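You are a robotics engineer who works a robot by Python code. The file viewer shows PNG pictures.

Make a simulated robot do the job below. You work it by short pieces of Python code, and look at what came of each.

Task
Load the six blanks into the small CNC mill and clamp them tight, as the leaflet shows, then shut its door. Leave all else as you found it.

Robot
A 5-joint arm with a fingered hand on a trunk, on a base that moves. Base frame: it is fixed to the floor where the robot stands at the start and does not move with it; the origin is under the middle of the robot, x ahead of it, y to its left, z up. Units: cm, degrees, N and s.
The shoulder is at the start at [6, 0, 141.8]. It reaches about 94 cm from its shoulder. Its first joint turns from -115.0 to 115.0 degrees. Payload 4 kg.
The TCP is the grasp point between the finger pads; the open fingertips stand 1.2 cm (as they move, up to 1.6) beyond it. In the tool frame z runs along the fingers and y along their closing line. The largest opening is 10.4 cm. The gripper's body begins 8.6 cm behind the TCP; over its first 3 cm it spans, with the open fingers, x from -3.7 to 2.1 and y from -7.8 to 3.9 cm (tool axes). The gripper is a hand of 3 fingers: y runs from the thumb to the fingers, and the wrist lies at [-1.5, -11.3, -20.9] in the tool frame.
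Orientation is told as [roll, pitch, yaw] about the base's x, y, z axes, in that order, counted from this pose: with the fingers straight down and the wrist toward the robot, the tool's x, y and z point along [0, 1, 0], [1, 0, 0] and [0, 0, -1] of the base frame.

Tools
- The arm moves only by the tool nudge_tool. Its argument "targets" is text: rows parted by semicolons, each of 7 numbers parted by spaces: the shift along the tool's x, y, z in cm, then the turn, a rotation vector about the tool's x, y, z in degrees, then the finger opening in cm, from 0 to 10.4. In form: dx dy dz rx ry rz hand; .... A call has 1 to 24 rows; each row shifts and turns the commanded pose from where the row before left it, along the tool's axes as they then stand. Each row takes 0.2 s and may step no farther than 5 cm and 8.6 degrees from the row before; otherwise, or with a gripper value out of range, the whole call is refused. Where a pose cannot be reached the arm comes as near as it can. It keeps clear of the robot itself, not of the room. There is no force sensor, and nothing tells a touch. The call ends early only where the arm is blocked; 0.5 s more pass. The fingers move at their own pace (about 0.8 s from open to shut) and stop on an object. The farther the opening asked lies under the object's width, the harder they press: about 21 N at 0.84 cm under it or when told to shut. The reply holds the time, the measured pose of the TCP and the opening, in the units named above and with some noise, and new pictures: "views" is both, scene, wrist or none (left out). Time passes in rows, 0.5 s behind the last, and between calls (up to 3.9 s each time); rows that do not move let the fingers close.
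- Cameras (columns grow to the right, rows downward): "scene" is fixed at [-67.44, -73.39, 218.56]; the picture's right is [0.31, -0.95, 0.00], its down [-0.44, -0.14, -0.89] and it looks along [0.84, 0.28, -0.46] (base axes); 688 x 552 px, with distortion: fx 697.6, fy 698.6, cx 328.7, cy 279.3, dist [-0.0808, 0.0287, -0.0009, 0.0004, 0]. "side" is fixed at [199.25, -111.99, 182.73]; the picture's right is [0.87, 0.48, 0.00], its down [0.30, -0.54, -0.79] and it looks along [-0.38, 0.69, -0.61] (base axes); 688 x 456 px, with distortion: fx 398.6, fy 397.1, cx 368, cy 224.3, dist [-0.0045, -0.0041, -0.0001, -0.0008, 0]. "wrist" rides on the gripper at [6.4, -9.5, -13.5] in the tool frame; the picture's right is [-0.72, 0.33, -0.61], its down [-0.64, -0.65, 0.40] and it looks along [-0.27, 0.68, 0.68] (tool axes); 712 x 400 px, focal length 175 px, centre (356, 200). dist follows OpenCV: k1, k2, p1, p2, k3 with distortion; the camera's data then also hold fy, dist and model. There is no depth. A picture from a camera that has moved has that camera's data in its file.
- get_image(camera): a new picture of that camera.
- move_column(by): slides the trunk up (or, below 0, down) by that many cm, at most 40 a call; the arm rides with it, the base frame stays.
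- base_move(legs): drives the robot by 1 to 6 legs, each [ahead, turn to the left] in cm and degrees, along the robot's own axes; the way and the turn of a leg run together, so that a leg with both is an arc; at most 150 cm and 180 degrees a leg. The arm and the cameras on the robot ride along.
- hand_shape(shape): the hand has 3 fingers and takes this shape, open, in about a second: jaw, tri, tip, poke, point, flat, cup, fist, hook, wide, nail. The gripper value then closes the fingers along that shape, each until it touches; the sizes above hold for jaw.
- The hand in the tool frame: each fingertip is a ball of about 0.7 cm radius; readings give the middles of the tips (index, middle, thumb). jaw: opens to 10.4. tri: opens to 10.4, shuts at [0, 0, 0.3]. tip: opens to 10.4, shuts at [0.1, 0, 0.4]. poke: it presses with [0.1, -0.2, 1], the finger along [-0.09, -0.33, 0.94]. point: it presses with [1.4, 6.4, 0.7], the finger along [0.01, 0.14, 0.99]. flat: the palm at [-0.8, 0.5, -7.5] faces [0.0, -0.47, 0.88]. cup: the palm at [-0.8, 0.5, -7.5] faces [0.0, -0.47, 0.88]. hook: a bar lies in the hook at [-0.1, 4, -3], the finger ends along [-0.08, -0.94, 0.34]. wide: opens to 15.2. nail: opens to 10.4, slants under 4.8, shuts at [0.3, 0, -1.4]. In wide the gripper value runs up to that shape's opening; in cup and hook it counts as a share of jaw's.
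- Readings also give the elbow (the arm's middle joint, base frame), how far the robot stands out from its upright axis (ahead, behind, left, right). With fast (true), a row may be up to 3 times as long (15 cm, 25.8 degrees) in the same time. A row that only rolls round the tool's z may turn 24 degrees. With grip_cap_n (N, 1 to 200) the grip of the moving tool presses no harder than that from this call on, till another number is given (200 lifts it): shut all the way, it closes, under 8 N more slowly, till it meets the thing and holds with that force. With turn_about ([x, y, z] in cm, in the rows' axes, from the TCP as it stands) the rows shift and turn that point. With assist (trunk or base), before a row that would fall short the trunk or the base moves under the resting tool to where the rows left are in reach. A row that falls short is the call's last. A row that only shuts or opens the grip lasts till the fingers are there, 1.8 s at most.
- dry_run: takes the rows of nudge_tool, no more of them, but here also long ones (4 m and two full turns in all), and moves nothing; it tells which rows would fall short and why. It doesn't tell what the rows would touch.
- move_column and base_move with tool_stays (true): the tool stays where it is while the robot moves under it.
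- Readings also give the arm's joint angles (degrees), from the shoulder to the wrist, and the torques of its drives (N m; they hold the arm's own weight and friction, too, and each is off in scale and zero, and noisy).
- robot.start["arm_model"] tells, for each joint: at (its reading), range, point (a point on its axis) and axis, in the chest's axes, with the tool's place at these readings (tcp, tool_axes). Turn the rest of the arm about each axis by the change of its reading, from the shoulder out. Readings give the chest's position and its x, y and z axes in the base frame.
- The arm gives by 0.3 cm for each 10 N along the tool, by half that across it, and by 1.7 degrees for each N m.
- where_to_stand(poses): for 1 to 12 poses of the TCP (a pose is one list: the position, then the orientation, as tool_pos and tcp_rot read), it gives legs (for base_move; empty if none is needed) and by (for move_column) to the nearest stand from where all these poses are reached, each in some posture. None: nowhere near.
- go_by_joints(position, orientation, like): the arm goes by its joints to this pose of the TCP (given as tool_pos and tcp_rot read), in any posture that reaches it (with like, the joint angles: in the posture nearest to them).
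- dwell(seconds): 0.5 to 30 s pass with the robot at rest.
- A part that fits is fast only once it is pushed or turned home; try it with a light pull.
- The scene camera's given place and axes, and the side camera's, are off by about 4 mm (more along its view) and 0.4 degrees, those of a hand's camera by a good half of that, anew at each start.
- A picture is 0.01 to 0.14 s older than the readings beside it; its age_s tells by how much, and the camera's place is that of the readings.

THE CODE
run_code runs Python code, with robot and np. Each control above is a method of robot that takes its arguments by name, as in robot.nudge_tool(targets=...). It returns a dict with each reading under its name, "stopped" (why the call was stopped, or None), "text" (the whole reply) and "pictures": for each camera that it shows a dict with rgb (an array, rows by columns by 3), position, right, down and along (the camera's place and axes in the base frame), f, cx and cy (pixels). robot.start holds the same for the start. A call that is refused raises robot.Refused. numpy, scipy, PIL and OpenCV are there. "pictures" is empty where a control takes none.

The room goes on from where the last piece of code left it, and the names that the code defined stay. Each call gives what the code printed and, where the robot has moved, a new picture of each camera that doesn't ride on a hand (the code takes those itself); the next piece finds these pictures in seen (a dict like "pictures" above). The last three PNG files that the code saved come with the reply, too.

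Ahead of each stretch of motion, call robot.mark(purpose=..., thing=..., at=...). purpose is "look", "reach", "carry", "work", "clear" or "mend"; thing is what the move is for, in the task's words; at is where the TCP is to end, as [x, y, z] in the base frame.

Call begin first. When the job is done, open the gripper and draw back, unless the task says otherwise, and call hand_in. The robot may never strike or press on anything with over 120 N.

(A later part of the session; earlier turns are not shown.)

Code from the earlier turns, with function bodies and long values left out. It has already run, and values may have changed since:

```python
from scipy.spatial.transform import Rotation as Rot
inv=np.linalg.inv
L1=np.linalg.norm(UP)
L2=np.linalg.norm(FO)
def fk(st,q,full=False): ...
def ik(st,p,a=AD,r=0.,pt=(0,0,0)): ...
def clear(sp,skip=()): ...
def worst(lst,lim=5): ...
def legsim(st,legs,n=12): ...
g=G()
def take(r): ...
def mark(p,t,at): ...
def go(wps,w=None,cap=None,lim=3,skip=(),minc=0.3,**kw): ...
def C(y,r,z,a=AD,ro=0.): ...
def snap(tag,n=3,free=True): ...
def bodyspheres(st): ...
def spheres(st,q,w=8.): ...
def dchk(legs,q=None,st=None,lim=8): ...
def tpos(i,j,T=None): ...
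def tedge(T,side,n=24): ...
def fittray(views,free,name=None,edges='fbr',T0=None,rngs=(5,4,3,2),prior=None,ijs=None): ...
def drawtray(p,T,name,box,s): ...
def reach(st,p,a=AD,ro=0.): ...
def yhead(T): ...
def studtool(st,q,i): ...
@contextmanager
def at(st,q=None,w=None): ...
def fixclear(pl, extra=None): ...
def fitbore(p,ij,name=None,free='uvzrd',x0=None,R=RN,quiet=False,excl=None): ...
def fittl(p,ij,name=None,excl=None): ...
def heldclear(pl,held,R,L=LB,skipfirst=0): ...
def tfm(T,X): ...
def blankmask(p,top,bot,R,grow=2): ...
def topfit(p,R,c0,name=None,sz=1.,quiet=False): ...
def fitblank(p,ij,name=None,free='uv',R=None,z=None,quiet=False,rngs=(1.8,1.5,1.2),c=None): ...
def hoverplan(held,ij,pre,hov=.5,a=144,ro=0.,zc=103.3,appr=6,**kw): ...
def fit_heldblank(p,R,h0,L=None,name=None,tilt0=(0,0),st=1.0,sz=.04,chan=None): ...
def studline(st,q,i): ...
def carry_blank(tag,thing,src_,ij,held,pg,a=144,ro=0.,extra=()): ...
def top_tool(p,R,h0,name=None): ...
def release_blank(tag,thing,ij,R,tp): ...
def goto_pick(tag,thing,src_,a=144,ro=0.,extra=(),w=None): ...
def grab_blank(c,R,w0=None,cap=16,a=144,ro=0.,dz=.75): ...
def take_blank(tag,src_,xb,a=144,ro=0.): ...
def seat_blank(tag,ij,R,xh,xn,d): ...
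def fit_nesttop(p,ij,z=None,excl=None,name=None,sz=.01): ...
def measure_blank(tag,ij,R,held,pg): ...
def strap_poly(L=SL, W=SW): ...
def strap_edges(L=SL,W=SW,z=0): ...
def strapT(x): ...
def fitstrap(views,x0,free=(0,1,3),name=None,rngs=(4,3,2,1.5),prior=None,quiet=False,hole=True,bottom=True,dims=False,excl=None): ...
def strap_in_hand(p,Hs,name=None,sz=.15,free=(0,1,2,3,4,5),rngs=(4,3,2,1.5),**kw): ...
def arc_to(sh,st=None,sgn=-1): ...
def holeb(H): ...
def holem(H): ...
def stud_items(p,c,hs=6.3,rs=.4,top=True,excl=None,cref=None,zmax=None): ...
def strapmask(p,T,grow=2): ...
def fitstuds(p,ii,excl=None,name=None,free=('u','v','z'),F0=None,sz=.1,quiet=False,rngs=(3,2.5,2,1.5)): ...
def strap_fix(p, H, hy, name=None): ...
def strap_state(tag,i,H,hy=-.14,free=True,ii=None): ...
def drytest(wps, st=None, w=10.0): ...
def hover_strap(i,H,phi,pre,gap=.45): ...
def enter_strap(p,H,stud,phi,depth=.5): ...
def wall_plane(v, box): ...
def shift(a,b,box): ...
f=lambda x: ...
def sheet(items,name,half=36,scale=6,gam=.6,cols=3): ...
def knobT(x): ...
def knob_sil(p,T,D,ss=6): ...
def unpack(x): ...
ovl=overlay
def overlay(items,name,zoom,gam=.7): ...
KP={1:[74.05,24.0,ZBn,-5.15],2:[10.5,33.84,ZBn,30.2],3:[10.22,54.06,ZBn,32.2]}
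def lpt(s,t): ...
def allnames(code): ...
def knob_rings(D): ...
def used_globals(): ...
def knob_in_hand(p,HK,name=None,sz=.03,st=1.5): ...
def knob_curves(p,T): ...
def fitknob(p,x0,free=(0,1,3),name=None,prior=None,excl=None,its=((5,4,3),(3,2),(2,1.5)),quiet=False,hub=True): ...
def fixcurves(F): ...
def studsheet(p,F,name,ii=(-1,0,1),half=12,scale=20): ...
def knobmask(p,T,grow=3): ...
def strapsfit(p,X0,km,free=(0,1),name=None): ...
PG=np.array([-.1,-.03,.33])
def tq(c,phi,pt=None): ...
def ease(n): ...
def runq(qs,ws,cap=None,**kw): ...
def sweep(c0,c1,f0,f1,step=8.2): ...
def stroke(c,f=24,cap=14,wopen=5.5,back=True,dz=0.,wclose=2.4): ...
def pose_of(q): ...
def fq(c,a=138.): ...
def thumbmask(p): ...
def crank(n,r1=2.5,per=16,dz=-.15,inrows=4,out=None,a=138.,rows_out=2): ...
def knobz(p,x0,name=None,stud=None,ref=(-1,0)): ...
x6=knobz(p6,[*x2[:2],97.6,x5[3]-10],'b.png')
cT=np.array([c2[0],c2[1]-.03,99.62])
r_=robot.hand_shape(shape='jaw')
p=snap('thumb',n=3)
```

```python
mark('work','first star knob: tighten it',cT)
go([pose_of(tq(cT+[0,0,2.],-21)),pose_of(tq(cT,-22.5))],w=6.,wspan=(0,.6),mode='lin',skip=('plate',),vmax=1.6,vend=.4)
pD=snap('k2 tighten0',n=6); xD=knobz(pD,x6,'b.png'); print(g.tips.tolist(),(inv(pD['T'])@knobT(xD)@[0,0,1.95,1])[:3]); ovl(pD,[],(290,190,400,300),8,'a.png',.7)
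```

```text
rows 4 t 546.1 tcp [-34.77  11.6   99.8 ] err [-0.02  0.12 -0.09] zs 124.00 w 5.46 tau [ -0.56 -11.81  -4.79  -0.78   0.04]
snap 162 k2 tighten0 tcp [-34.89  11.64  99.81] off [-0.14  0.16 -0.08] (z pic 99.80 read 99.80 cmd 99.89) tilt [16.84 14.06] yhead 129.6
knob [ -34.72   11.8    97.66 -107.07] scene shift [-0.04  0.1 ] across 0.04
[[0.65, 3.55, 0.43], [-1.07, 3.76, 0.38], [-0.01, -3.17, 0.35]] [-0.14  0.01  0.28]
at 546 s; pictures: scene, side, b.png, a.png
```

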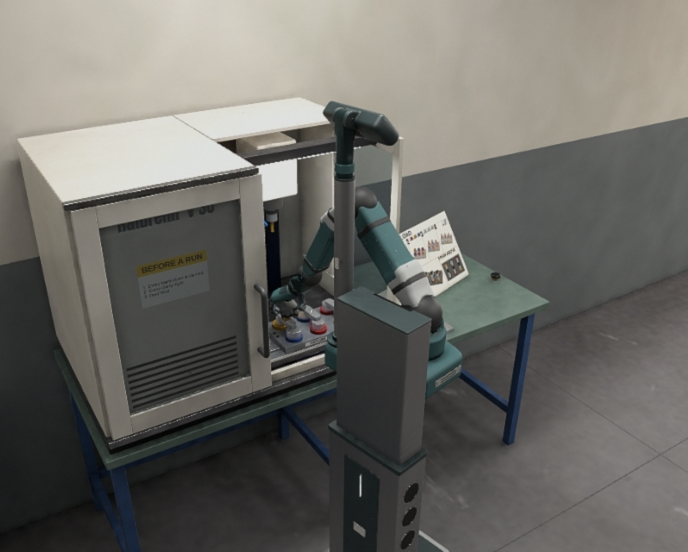

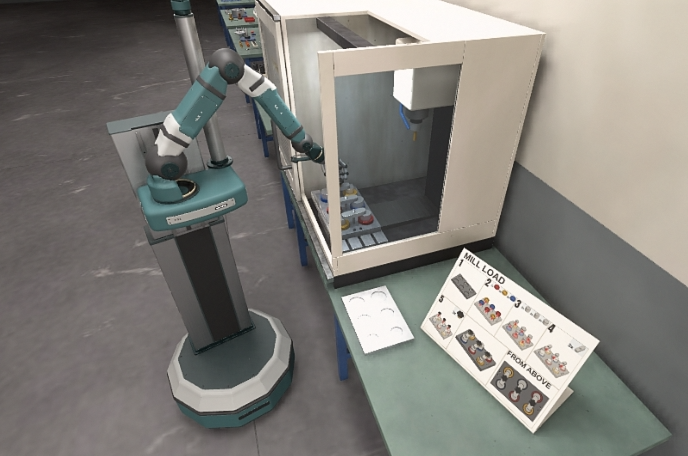

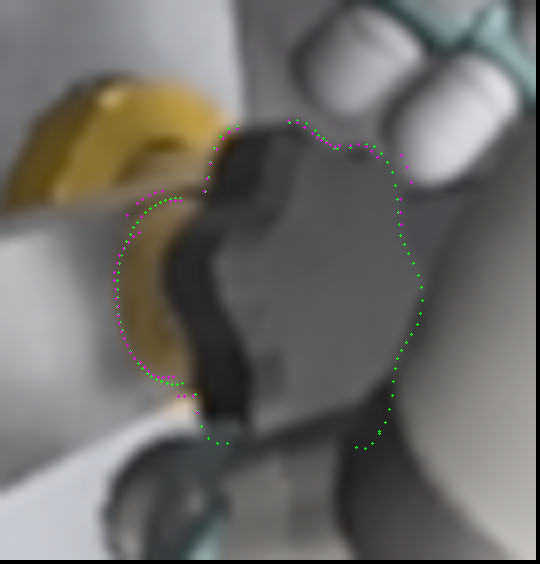

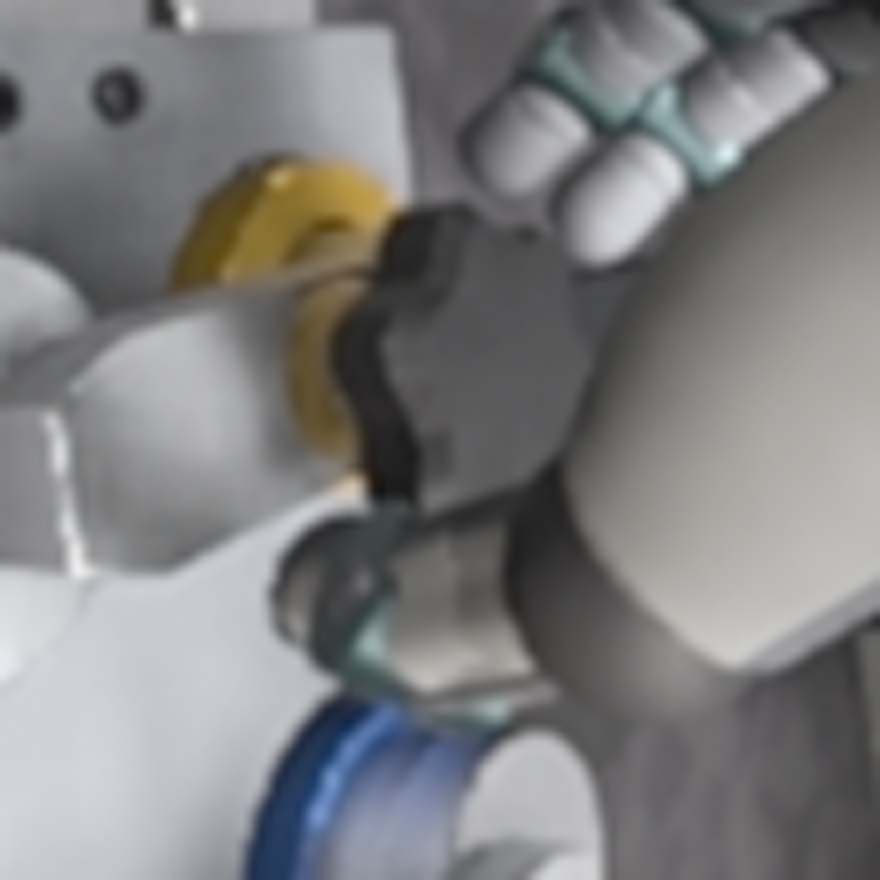

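```python
qs=[g.qc.copy()]+sweep(cT,cT,-22.5,1,step=7); runq(qs,[1.5]*len(qs),cap=200); print(g.tips.tolist())
pE=snap('k2 tighten1',n=6,free=False); xE=knobz(pE,[*xD[:3],xD[3]-20],'b.png'); print(np.degrees(Rot.from_matrix(fk(g.sc,g.qc)[:3,:3]@pE['T'][:3,:3].T).as_rotvec())); ovl(pE,[],(290,190,400,300),8,'a.png',.7)
```

```text
rows 8 t 548.7 tcp [-35.33  11.66  99.73] err [-0.67  0.05 -0.22] zs 124.00 w 3.06 tau [  2.46 -12.19  -6.08  -0.81   0.21]
[[0.69, 2.1, 0.41], [-1.03, 2.43, 0.43], [-0.42, -2.55, 0.29]]
snap 163 k2 tighten1 tcp [-35.33  11.75  99.86] off [-0.67  0.14 -0.09] (z pic 99.94 read 99.73 cmd 99.95) tilt [-0.79 -0.12] yhead 99.8
knob [ -34.73   11.84   97.65 -111.37] scene shift [-0.1   0.16] across -0.02
[-0.05  0.2  -0.88]
at 549 s; pictures: scene, side, b.png, a.png
```

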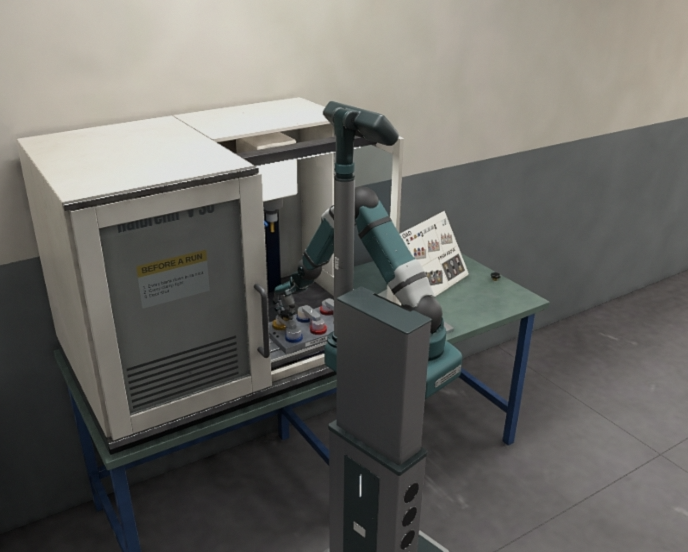

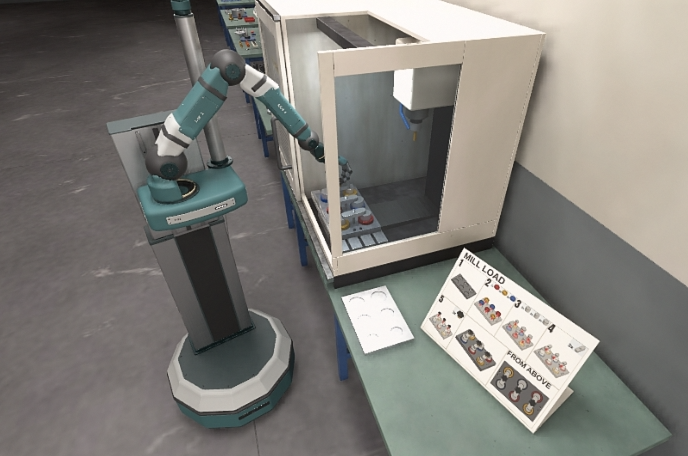

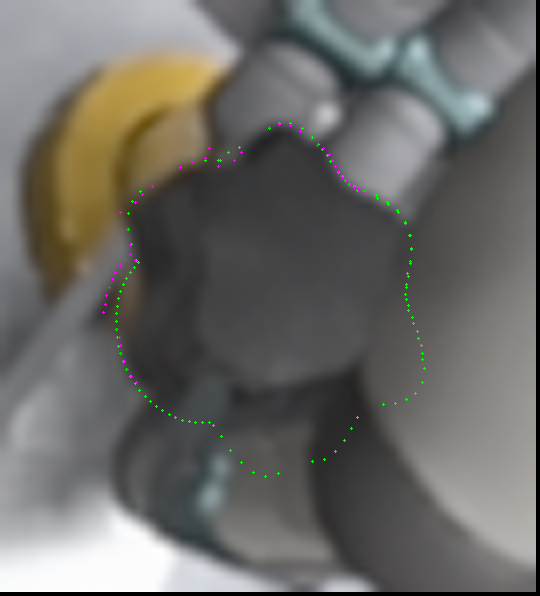

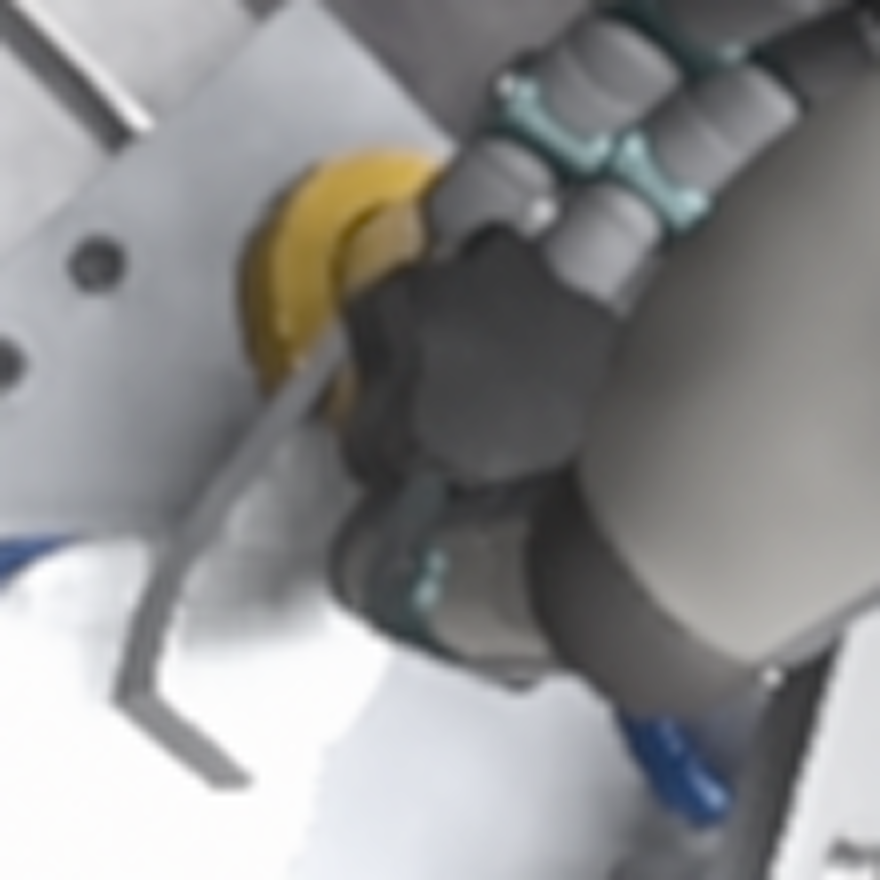

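```python
def wrench():
    # external force and vertical moment from the joint torques, against the free-hanging values TAU0
    J=[]; T0=fk(g.sc,g.qc); P0=(T0@[*PG,1])[:3]
    for j in range(5):
        q=g.qc.copy(); q[j]+=.01; T1=fk(g.sc,q); dp=((T1@[*PG,1])[:3]-P0)/100/np.radians(.01); dw=Rot.from_matrix(T1[:3,:3]@T0[:3,:3].T).as_rotvec()/np.radians(.01); J.append([*dp,dw[2]])
    J=np.array(J); d=-(g.tau-TAU0); W=1/np.array([.3,.5,.4,.12,.04]); return np.linalg.lstsq(J*W[:,None],d*W,rcond=None)[0]
TAU0=np.array([-.45,-11.6,-5.2,-.78,.03]); print('wrench',wrench())
def tipgeo(p,x):
    for nm_,t_ in zip(('index','middle','thumb'),p['tips']):
        d=(p['T']@[*t_,1])[:3]-x[:3]; print('  ',nm_,'r %.2f  from crest %.0f  h %.2f'%(np.hypot(d[0],d[1]),(np.degrees(np.arctan2(d[1],d[0]))-x[3]+30)%60-30,d[2]))
tipgeo(pE,xE)
qs=sweep(cT,cT,1,15,step=5); runq(qs,[1.5]*len(qs)); print(g.tips.tolist(),'wrench',wrench())
pF=snap('k2 tighten2',n=6,free=False); xF=knobz(pF,[*xE[:3],xE[3]-5],'b.png'); tipgeo(pF,xF); print(np.degrees(Rot.from_matrix(fk(g.sc,g.qc)[:3,:3]@pF['T'][:3,:3].T).as_rotvec())); ovl(pF,[],(290,190,400,300),8,'a.png',.7)
```

```text
wrench [-4.32 -0.68 -1.3   0.41]
   index r 2.49  from crest 3  h 1.82
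   middle r 2.49  from crest 21  h 1.77
   thumb r 2.54  from crest 27  h 1.92
rows 6 t 550.1 tcp [-35.15  11.79  99.98] err [-0.58  0.16  0.02] zs 124.13 w 3.15 tau [  2.43 -12.05  -3.93  -0.35   0.32]
[[0.56, 2.2, 0.41], [-1.1, 2.52, 0.26], [-0.12, -2.57, 0.31]] wrench [-4.77  3.18 -2.44  0.58]
snap 164 k2 tighten2 tcp [-35.23  11.83  99.93] off [-0.66  0.21 -0.03] (z pic 99.90 read 99.98 cmd 99.96) tilt [-14.23   2.45] yhead 81.1
knob [ -34.72   11.85   97.58 -128.85] scene shift [-0.03  0.14] across 0.06
   index r 2.40  from crest -2  h 2.10
   middle r 2.48  from crest 18  h 1.83
   thumb r 2.70  from crest 20  h 2.01
[-0.15  0.43 -1.12]
at 550 s; pictures: scene, side, b.png, a.png
```

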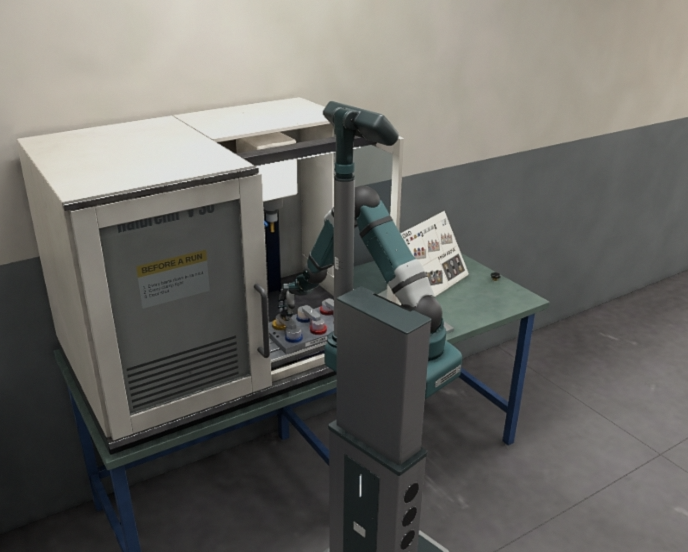

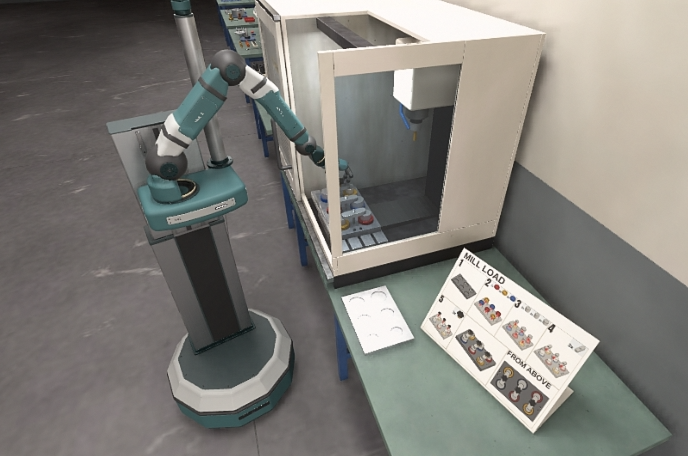

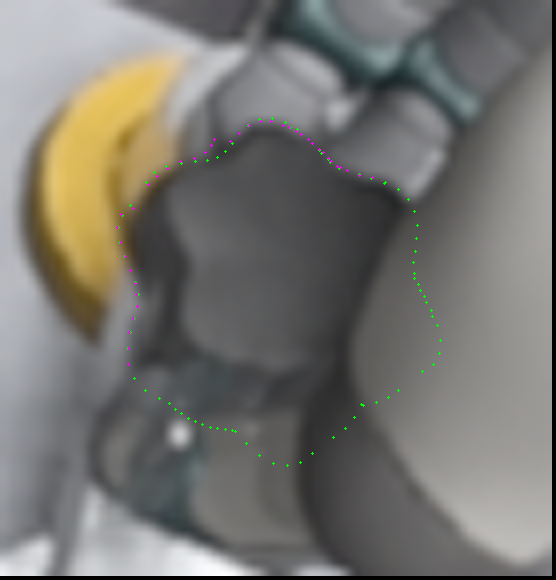

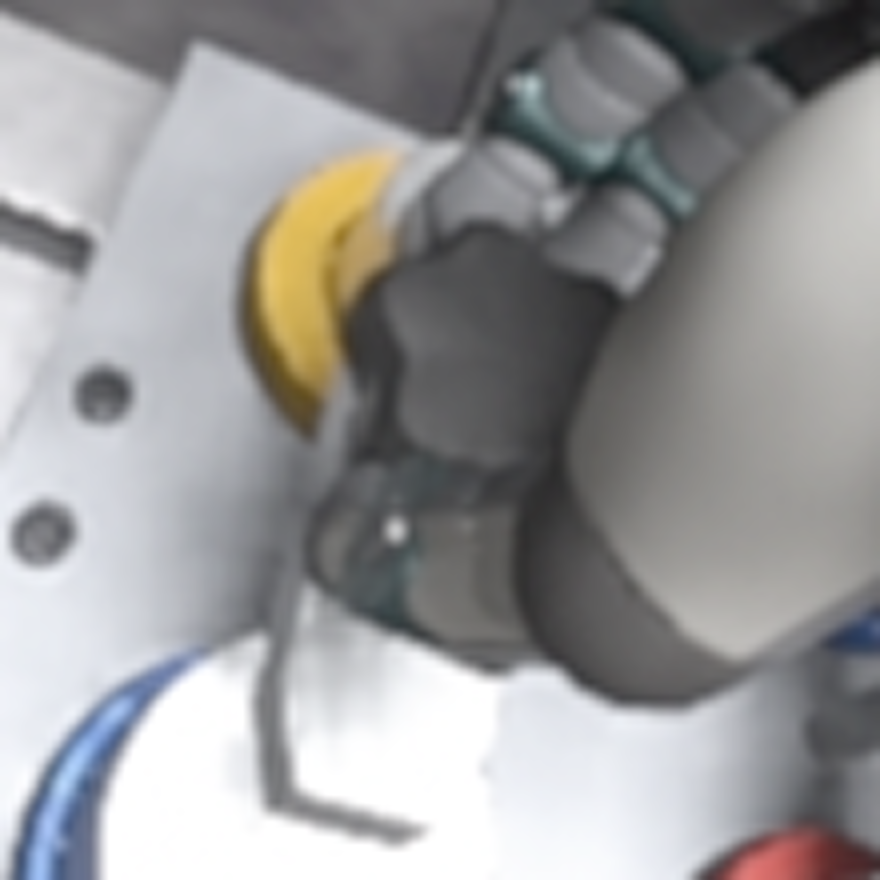

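```python
qs=sweep(cT,cT,15,33,step=5); runq(qs,[1.5]*len(qs)); print(g.tips.tolist(),'wrench',wrench())
pG=snap('k2 tighten3',n=6,free=False); xG=knobz(pG,[*xF[:3],xF[3]-8],'b.png'); tipgeo(pG,xG); print(np.degrees(Rot.from_matrix(fk(g.sc,g.qc)[:3,:3]@pG['T'][:3,:3].T).as_rotvec())); ovl(pG,[],(290,190,400,300),8,'a.png',.7)
```

```text
rows 6 t 551.6 tcp [-35.28  12.38  99.86] err [-0.82  0.8  -0.09] zs 124.10 w 2.9 tau [ 9.13 -9.05  2.94  1.61 -0.29]
[[0.63, 1.78, 0.37], [-1.13, 2.35, 0.3], [0.92, -1.75, 0.17]] wrench [-19.69  16.04  -4.01   0.44]
snap 165 k2 tighten3 tcp [-35.41  12.33  99.92] off [-0.94  0.75 -0.03] (z pic 99.93 read 99.86 cmd 99.95) tilt [-27.86  14.78] yhead 62.6
knob [ -34.74   11.85   97.63 -132.99] scene shift [-0.1   0.17] across 0.01
   index r 2.44  from crest -5  h 2.34
   middle r 2.47  from crest 16  h 1.43
   thumb r 2.34  from crest -30  h 2.64
[-0.53 -0.17 -0.46]
at 552 s; pictures: scene, side, b.png, a.png
```

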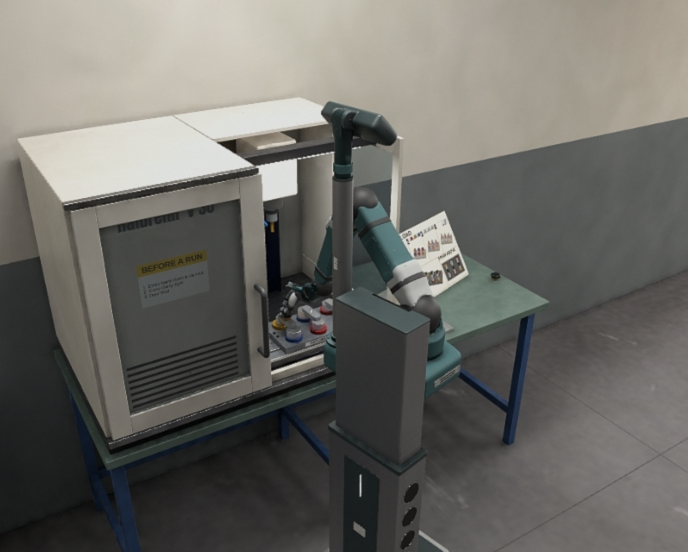

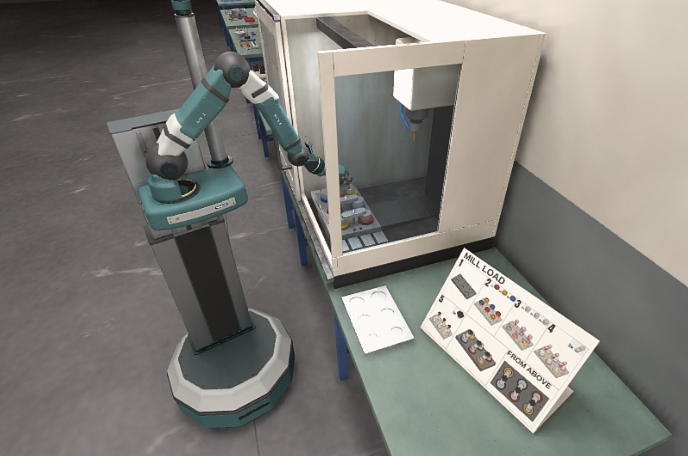

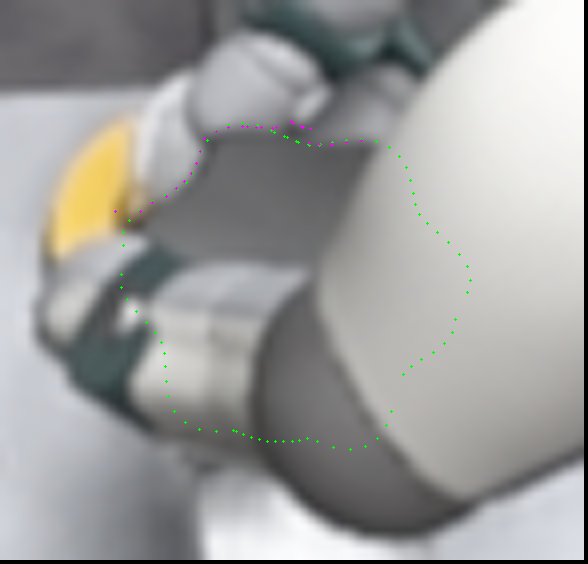

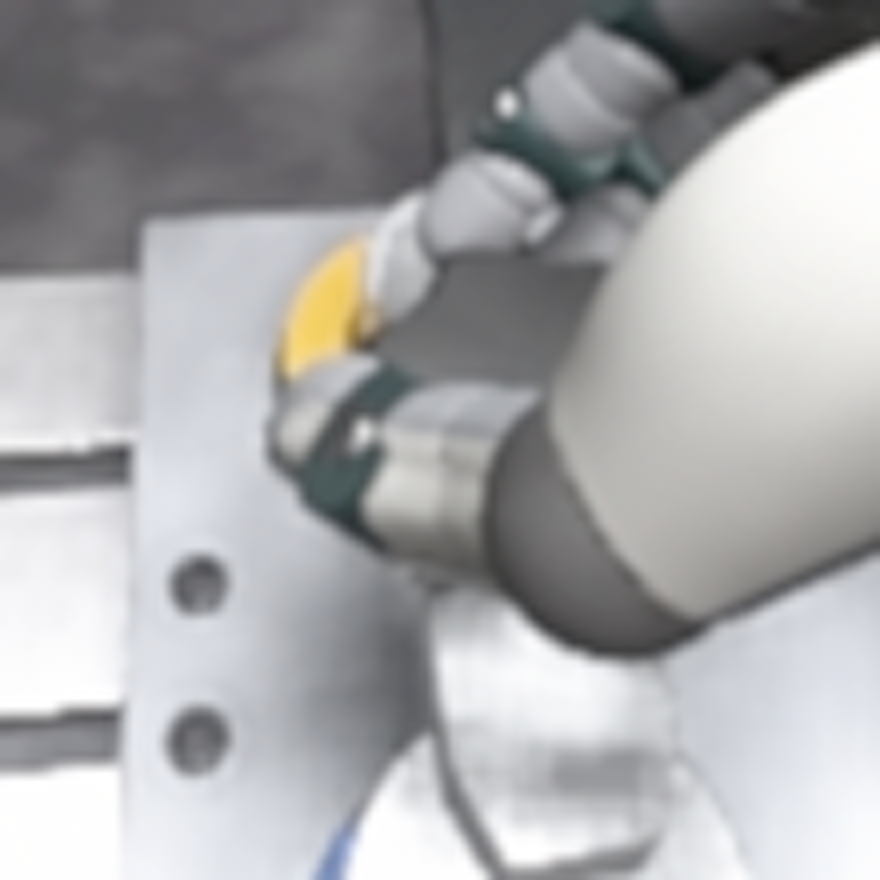

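```python
def sweep2(c,f0,f1,s0,s1,step=6.,dy0=0.,dy1=0.):
    # as sweep, with the pivot pushed s cm toward the hand's right (and dy along its closing line)
    n=len(sweep(c,c,f0,f1,step)); v=np.ones(n); v[0]=v[-1]=.55; s=np.cumsum(v)/v.sum(); qs=[]
    for k in s:
        f_=f0+(f1-f0)*k; h=np.radians(yhead(fk(g.sc,tq(c,f_)))); qs.append(tq(np.array(c)+(s0+(s1-s0)*k)*np.array([np.sin(h),-np.cos(h),0])+(dy0+(dy1-dy0)*k)*np.array([np.cos(h),np.sin(h),0]),f_))
    return qs
cT2=cT+[0,0,-.12]
qs=[g.qc.copy()]+sweep(cT,cT2,33,-28); runq(qs,[6.2]*len(qs))
pH=snap('k2 tighten4',n=6); xH=knobz(pH,xG,'c.png'); tipgeo(pH,xH); print(g.tips.tolist(),(inv(pH['T'])@knobT(xH)@[0,0,1.8,1])[:3]); TAU0=g.tau.copy()*.5+TAU0*.5
qs=[g.qc.copy()]+sweep2(cT2,-28,-6,0,.45); runq(qs,[1.5]*len(qs)); print(g.tips.tolist(),'wrench',wrench())
pI=snap('k2 tighten5',n=6,free=False); xI=knobz(pI,[*xH[:3],xH[3]-8],'b.png'); tipgeo(pI,xI); print(np.degrees(Rot.from_matrix(fk(g.sc,g.qc)[:3,:3]@pI['T'][:3,:3].T).as_rotvec()),(inv(pI['T'])@knobT(xI)@[0,0,1.8,1])[:3]); ovl(pI,[],(290,190,400,300),8,'a.png',.7)
```

```text
rows 14 t 555.5 tcp [-34.94  11.71  99.77] err [-0.18  0.27  0.03] zs 124.20 w 6.11 tau [ -0.23 -11.34  -5.2   -0.68   0.03]
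snap 166 k2 tighten4 tcp [-35.09  11.69  99.75] off [-0.34  0.24  0.01] (z pic 99.82 read 99.77 cmd 99.74) tilt [18.89 19.27] yhead 135.1
knob [ -34.8    11.78   97.6  -132.57] scene shift [-0.14  0.1 ] across 0.03
   index r 3.95  from crest -23  h 1.54
   middle r 3.99  from crest 16  h 2.47
   thumb r 3.85  from crest 26  h 1.99
[[0.61, 3.76, 0.39], [-1.12, 3.76, 0.26], [-0.08, -3.99, 0.21]] [-0.08 -0.14  0.44]
rows 8 t 558.2 tcp [-34.79  11.75  99.73] err [-0.52  0.02 -0.09] zs 124.20 w 3.04 tau [ -1.27 -12.97  -6.92  -1.34   0.47]
[[0.71, 2.0, 0.36], [-1.11, 2.28, 0.35], [-0.72, -2.67, 0.22]] wrench [ 2.7  -1.55 -1.81  0.41]
snap 167 k2 tighten5 tcp [-34.93  11.85  99.64] off [-0.66  0.12 -0.18] (z pic 99.60 read 99.73 cmd 99.82) tilt [5.58 2.04] yhead 109.0
knob [ -34.74   11.72   97.63 -132.36] scene shift [-0.14  0.05] across -0.05
   index r 2.33  from crest 22  h 1.59
   middle r 2.66  from crest -21  h 1.79
   thumb r 2.56  from crest 15  h 1.87
[-0.08 -0.08 -0.58] [-0.12 -0.18  0.23]
at 558 s; pictures: scene, side, c.png, b.png, a.png
```

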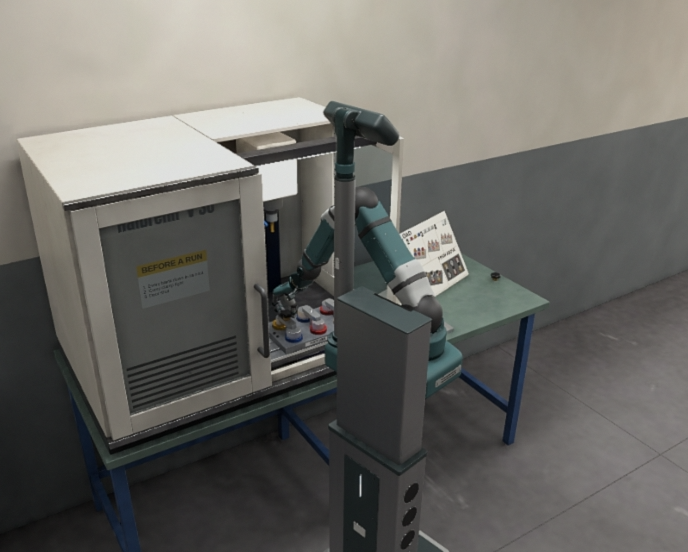

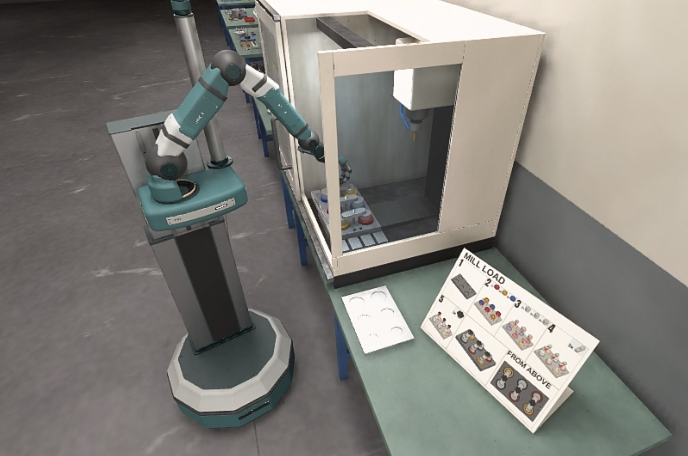

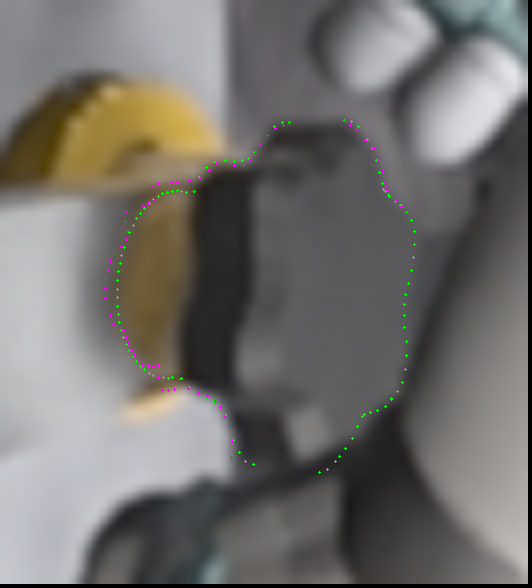

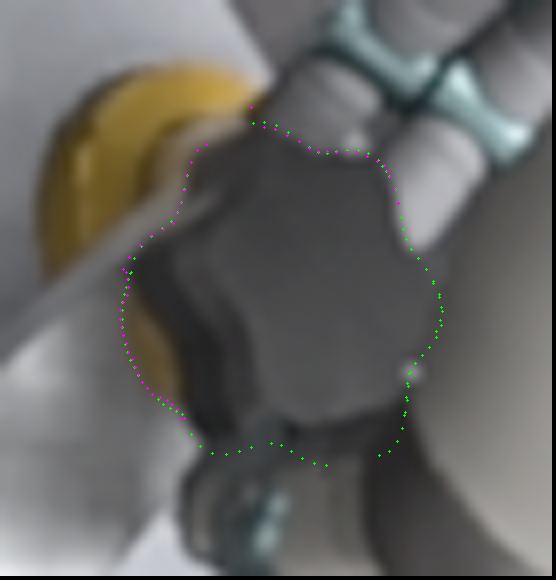

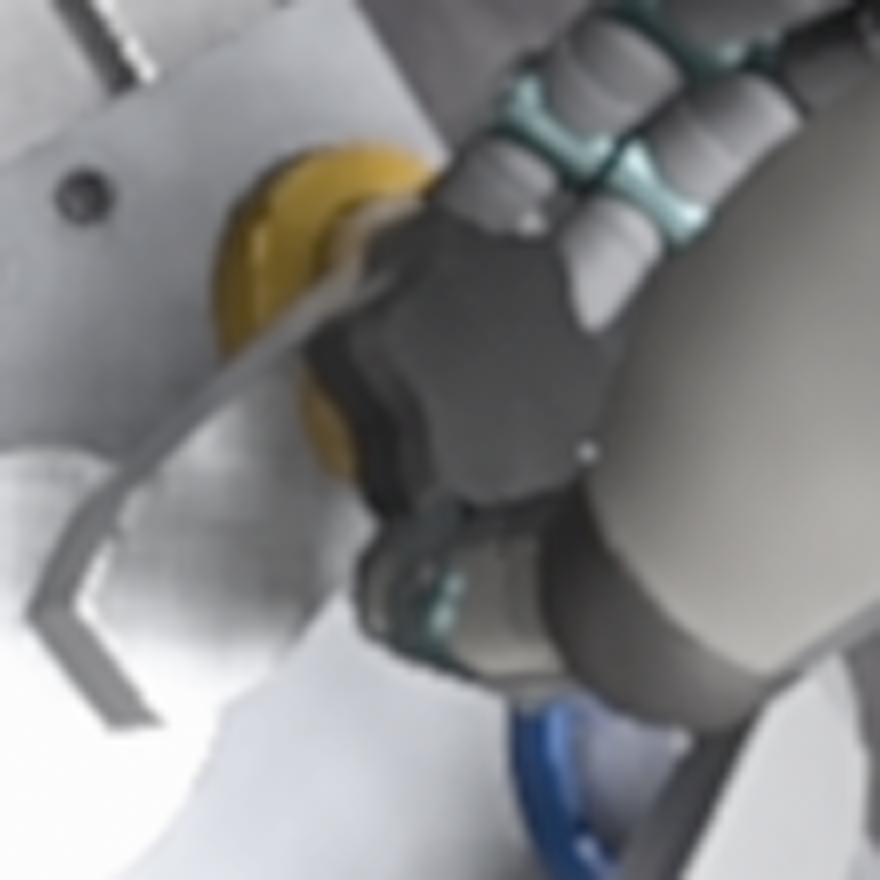

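```python
qs=sweep2(cT2,-6,8,.45,.65,step=5); runq(qs,[1.5]*len(qs)); print(g.tips.tolist(),'wrench',wrench())
pJ=snap('k2 tighten6',n=6,free=False); xJ=knobz(pJ,[*xI[:3],xI[3]-5],'b.png'); tipgeo(pJ,xJ); print(np.degrees(Rot.from_matrix(fk(g.sc,g.qc)[:3,:3]@pJ['T'][:3,:3].T).as_rotvec()),(inv(pJ['T'])@knobT(xJ)@[0,0,1.8,1])[:3]); ovl(pJ,[],(290,190,400,300),8,'a.png',.7)
```

```text
rows 6 t 559.8 tcp [-34.71  11.63  99.7 ] err [-0.75  0.01 -0.14] zs 124.13 w 3.04 tau [ -0.12 -12.72  -5.39  -0.8    0.63]
[[0.71, 2.29, 0.37], [-1.11, 2.28, 0.35], [-0.65, -2.47, 0.27]] wrench [ 0.59  1.41 -2.74  0.71]
snap 168 k2 tighten6 tcp [-34.69  11.83  99.72] off [-0.73  0.22 -0.12] (z pic 99.73 read 99.70 cmd 99.84) tilt [-7.71  0.19] yhead 89.4
knob [ -34.71   11.83   97.61 -148.2 ] scene shift [-0.08  0.15] across -0.01
   index r 2.41  from crest 15  h 1.84
   middle r 2.52  from crest -28  h 1.62
   thumb r 2.55  from crest 12  h 1.75
[-0.1   0.26 -0.96] [-0.03 -0.    0.31]
at 560 s; pictures: scene, side, b.png, a.png
```

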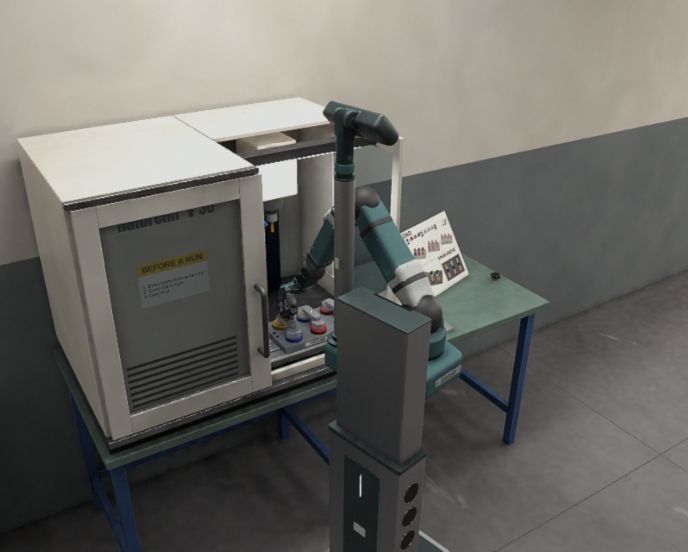

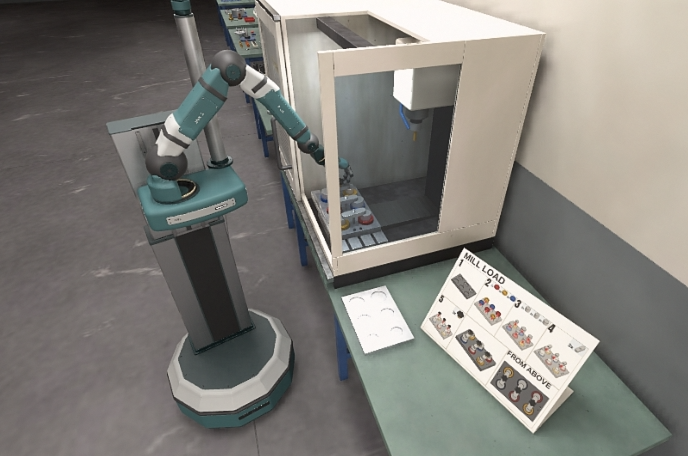

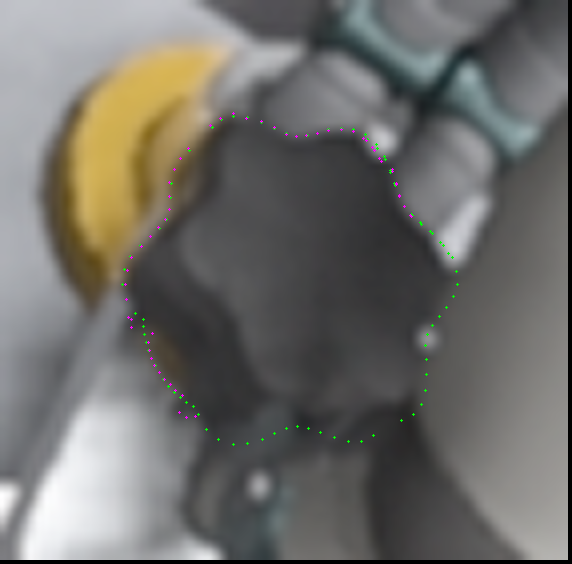

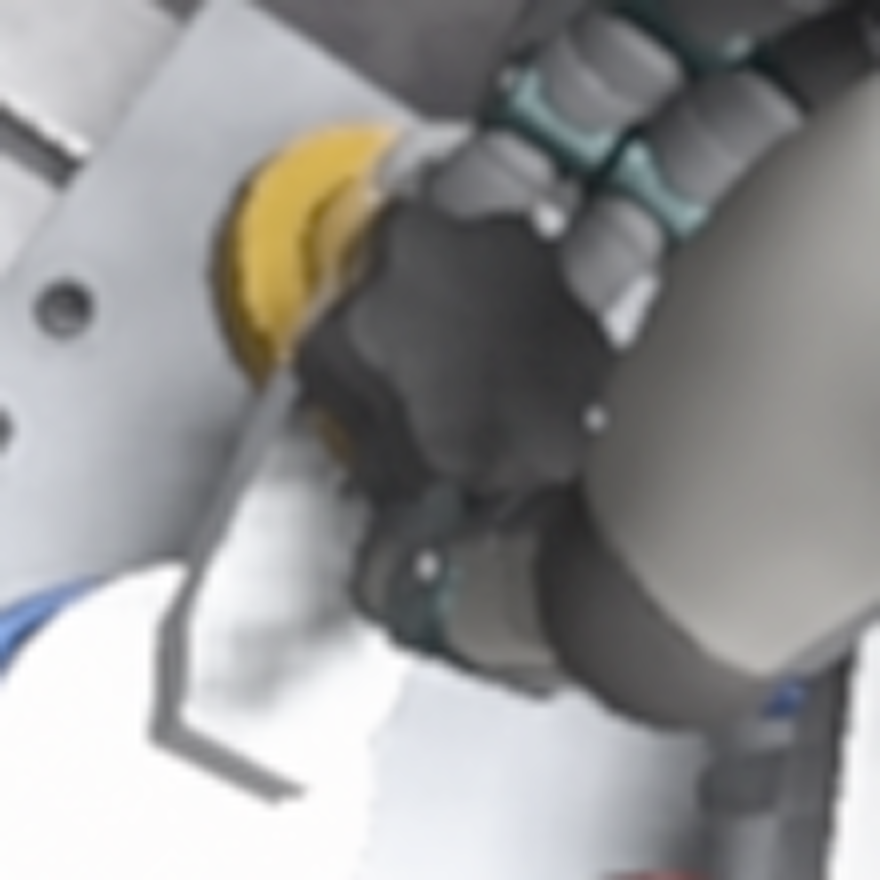

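```python
qs=sweep2(cT2,8,22,.65,.8,step=5); runq(qs,[1.5]*len(qs)); print(g.tips.tolist(),'wrench',wrench())
pK=snap('k2 tighten7',n=6,free=False); xK=knobz(pK,[*xJ[:3],xJ[3]-10],'b.png'); tipgeo(pK,xK); print(np.degrees(Rot.from_matrix(fk(g.sc,g.qc)[:3,:3]@pK['T'][:3,:3].T).as_rotvec()),(inv(pK['T'])@knobT(xK)@[0,0,1.8,1])[:3]); ovl(pK,[],(270,170,430,370),5,'a.png',.7)
```

```text
rows 6 t 561.4 tcp [-34.75  11.76  99.71] err [-0.99  0.39 -0.13] zs 124.14 w 3.12 tau [  7.35 -10.63  -1.14   0.78  -0.01]
[[0.71, 2.29, 0.37], [-1.21, 2.33, 0.27], [0.87, -2.24, 0.22]] wrench [-14.35   8.25  -2.93   0.6 ]
snap 169 k2 tighten7 tcp [-34.83  11.88  99.8 ] off [-1.07  0.51 -0.04] (z pic 99.84 read 99.71 cmd 99.84) tilt [-20.31   6.91] yhead 72.4
knob [ -34.66   11.9    97.57 -155.84] scene shift [0.  0.2] across 0.02
   index r 2.42  from crest 12  h 2.18
   middle r 2.43  from crest 27  h 1.55
   thumb r 2.54  from crest 24  h 2.34
[-0.47  0.17 -1.1 ] [-0.31  0.06  0.35]
at 561 s; pictures: scene, side, b.png, a.png
```

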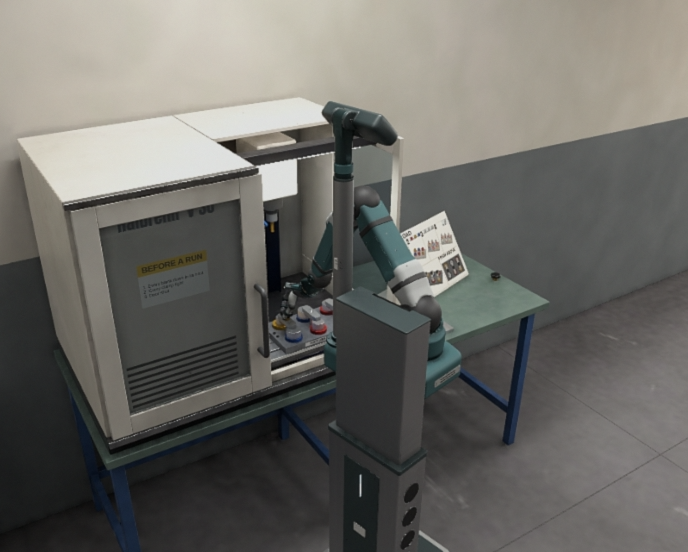

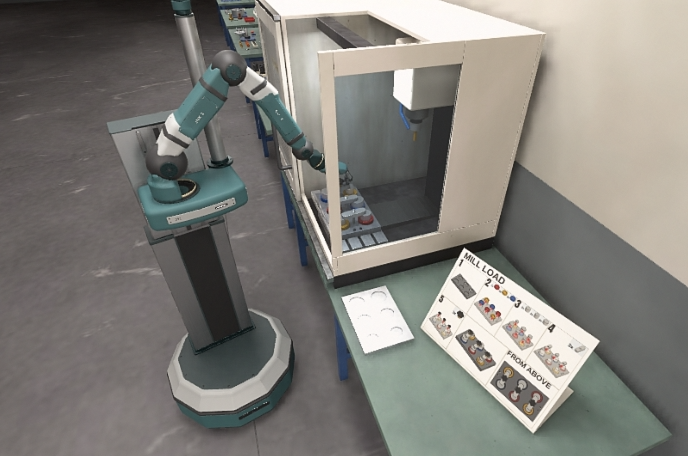

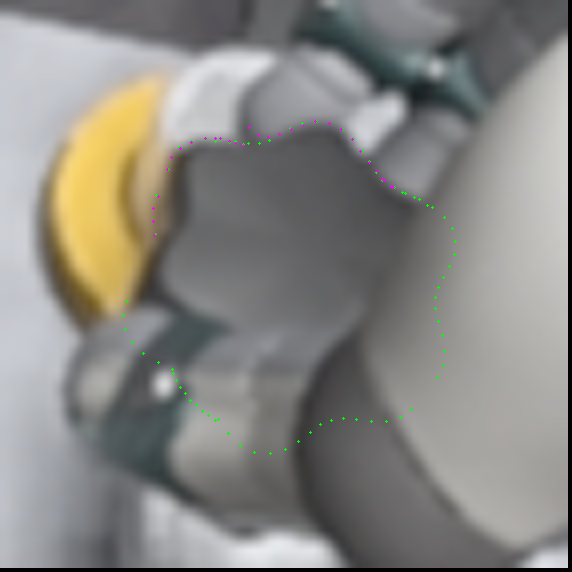

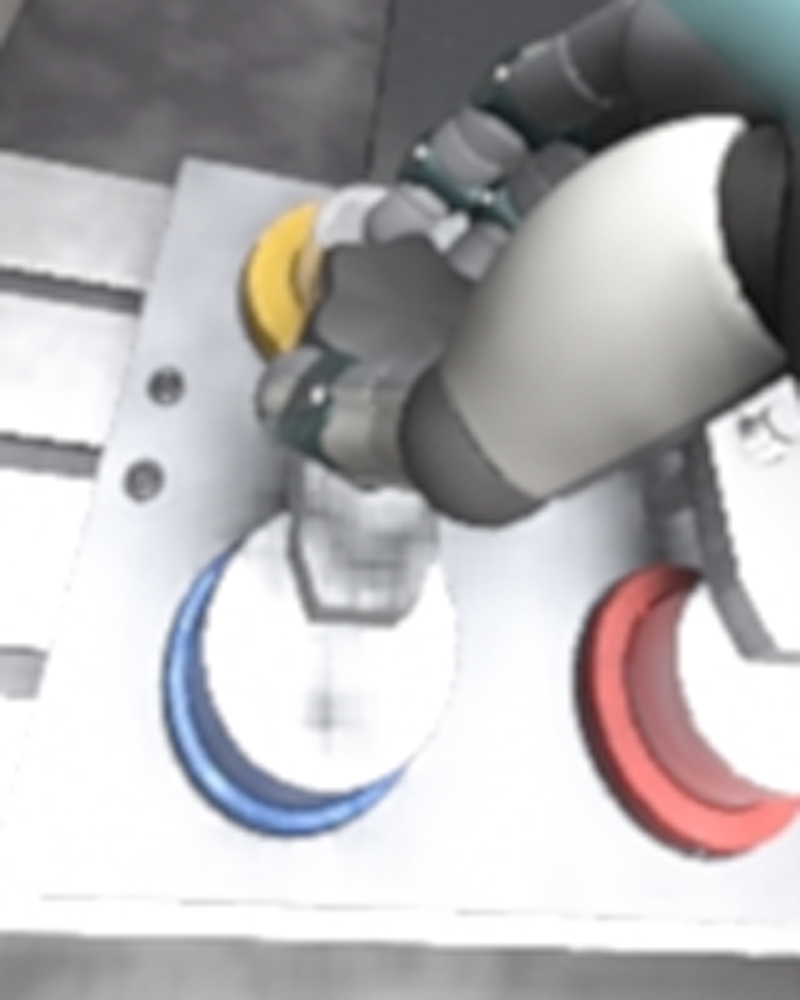

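```python
KNOBS={-1:xK.copy()}
print(L1,L2)
qcarry=ik(g.sc,np.array(C(39,40,99)[:3]))
res=[]
for az in (104,108,112,116):
    for r in (66,70,74,77):
        sh=np.array(KP[3][:2])-r*np.array([np.cos(np.radians(az)),np.sin(np.radians(az))])
        for L0 in (0,15,30):
            try:
                st1=legsim(g.sc,[[L0,0]])[-1] if L0 else g.sc; legs=([[L0,0]] if L0 else [])+arc_to(sh,st1,1); st=legsim(g.sc,legs)[-1]
                q=ik(st,np.array([*KP[3][:2],80.4])); c1_=dchk(legs,qcarry,lim=9); c2_=worst([clear(spheres(st,q,6.))],9); c2_.pop('bench',None)
                res.append((min([v[0] for v in list(c1_.values())+list(c2_.values())]+[9]),az,r,np.round(legs,1).tolist(),st.round(1).tolist(),q.round().tolist(),c1_,c2_))
            except ValueError as e: pass
res.sort(key=lambda r:-r[0])
for r_ in res[:12]: print(r_)
```

```text
34.13659912762254 35.65773548614662
(3.2, 104, 66, [[30.0, 0.0], [35.0, 61.0]], [24.6, -15.8, 74.2, 124.2], [-28.0, 74.0, 76.0, -7.0, 0.0], {'post': (3.6, 'chest', 23), 'leg1': (3.6, 'base', 23), 'rwall': (3.8, 'chest', 23), 'leaf': (7.3, 'fing', 20)}, {'rwall': (3.2, 'cam', 0), 'wall': (8.8, 'fing', 0), 'plinth': (6.3, 'fing', 0), 'leaf': (5.0, 'fore', 0)})
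(3.2, 104, 70, [[30.0, 0.0], [32.1, 51.5]], [24.6, -19.3, 64.7, 124.2], [-38.0, 79.0, 63.0, 1.0, 0.0], {'post': (5.9, 'chest', 23), 'leg1': (5.7, 'base', 23), 'rwall': (6.0, 'chest', 23), 'leaf': (5.1, 'fing', 22)}, {'rwall': (3.2, 'cam', 0), 'wall': (8.8, 'fing', 0), 'plinth': (6.3, 'fing', 0), 'leaf': (4.1, 'fore', 0)})
(3.2, 104, 74, [[15.0, 0.0], [43.6, 30.1]], [23.8, -21.9, 43.3, 124.2], [-60.0, 86.0, 47.0, 10.0, 0.0], {'rwall': (7.8, 'chest', 22), 'post': (7.4, 'chest', 22), 'leg1': (4.4, 'base', 19), 'leaf': (7.6, 'fing', 23)}, {'rwall': (3.2, 'cam', 0), 'wall': (8.8, 'fing', 0), 'plinth': (6.3, 'fing', 0), 'leaf': (3.2, 'fore', 0)})
(3.2, 104, 74, [[30.0, 0.0], [29.8, 41.2]], [24.6, -22.6, 54.4, 124.2], [-48.0, 86.0, 47.0, 10.0, 0.0], {'post': (8.7, 'chest', 23), 'leg1': (7.0, 'base', 17), 'leaf': (5.2, 'fing', 23), 'rwall': (8.8, 'chest', 23)}, {'rwall': (3.2, 'cam', 0), 'wall': (8.8, 'fing', 0), 'plinth': (6.3, 'fing', 0), 'leaf': (3.2, 'fore', 0)})
(3.1, 112, 70, [[15.0, 0.0], [54.6, 33.9]], [32.4, -15.2, 47.1, 124.2], [-64.0, 79.0, 63.0, 1.0, 0.0], {'rwall': (8.8, 'chest', 19), 'post': (8.4, 'chest', 19), 'leg1': (4.9, 'base', 17), 'leaf': (3.1, 'fing', 23), 'bench': (6.0, 'col', 23)}, {'rwall': (4.8, 'cam', 0), 'wall': (8.8, 'fing', 0), 'plinth': (5.8, 'fing', 0), 'leaf': (3.2, 'fore', 0)})
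(2.9, 108, 70, [[15.0, 0.0], [49.8, 35.5]], [27.9, -17.0, 48.7, 124.2], [-58.0, 79.0, 63.0, 1.0, 0.0], {'rwall': (7.5, 'chest', 21), 'post': (7.2, 'chest', 21), 'leg1': (4.2, 'base', 18), 'leaf': (2.9, 'fing', 23), 'bench': (8.2, 'col', 23)}, {'rwall': (4.0, 'cam', 0), 'wall': (8.8, 'fing', 0), 'plinth': (6.1, 'fing', 0), 'leaf': (3.5, 'fore', 0)})
(2.8, 116, 70, [[15.0, 0.0], [59.5, 33.0]], [36.8, -13.2, 46.2, 124.2], [-69.0, 79.0, 63.0, 1.0, 0.0], {'rwall': (8.8, 'fing', 0), 'post': (8.4, 'fing', 0), 'leg1': (5.2, 'base', 16), 'leaf': (2.8, 'fing', 23), 'bench': (3.8, 'col', 23), 'leg2': (5.0, 'base', 23), 'bar2': (6.3, 'base', 23)}, {'rwall': (5.6, 'cam', 0), 'wall': (8.9, 'fing', 0), 'plinth': (5.5, 'fing', 0), 'leaf': (3.4, 'fore', 0)})
(2.7, 104, 74, [[57.9, 23.7]], [23.3, -21.3, 36.9, 124.2], [-66.0, 86.0, 47.0, 10.0, 0.0], {'rwall': (6.7, 'chest', 8), 'post': (6.3, 'cam', 3), 'leg1': (2.7, 'base', 8)}, {'rwall': (3.2, 'cam', 0), 'wall': (8.8, 'fing', 0), 'plinth': (6.3, 'fing', 0), 'leaf': (3.2, 'fore', 0)})
(2.7, 112, 70, [[68.8, 27.6]], [31.9, -14.8, 40.8, 124.2], [-70.0, 79.0, 63.0, 1.0, 0.0], {'rwall': (6.8, 'chest', 8), 'post': (6.4, 'chest', 8), 'leg1': (2.7, 'base', 6), 'bench': (4.2, 'col', 11), 'leaf': (4.8, 'fing', 11)}, {'rwall': (4.8, 'cam', 0), 'wall': (8.8, 'fing', 0), 'plinth': (5.8, 'fing', 0), 'leaf': (3.2, 'fore', 0)})
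(2.4, 104, 77, [[57.1, 18.8]], [23.8, -23.8, 32.0, 124.2], [-71.0, 98.0, 22.0, 23.0, 0.0], {'rwall': (7.8, 'cam', 3), 'post': (7.3, 'cam', 3), 'leg1': (3.7, 'base', 7)}, {'rwall': (3.2, 'cam', 0), 'wall': (8.8, 'fing', 0), 'plinth': (6.3, 'fing', 0), 'leaf': (2.4, 'fore', 0)})
(2.4, 104, 77, [[15.0, 0.0], [42.6, 24.0]], [24.1, -24.3, 37.2, 124.2], [-66.0, 98.0, 22.0, 23.0, 0.0], {'rwall': (8.8, 'fing', 0), 'post': (8.4, 'fing', 0), 'leg1': (5.2, 'base', 18)}, {'rwall': (3.2, 'cam', 0), 'wall': (8.8, 'fing', 0), 'plinth': (6.3, 'fing', 0), 'leaf': (2.4, 'fore', 0)})
(2.4, 104, 77, [[30.0, 0.0], [28.3, 33.0]], [24.7, -25.0, 46.2, 124.2], [-57.0, 98.0, 22.0, 23.0, 0.0], {'post': (8.8, 'fing', 0), 'leg1': (7.1, 'base', 11)}, {'rwall': (3.2, 'cam', 0), 'wall': (8.8, 'fing', 0), 'plinth': (6.3, 'fing', 0), 'leaf': (2.4, 'fore', 0)})
at 561 s; pictures: none, as the robot has not moved
```

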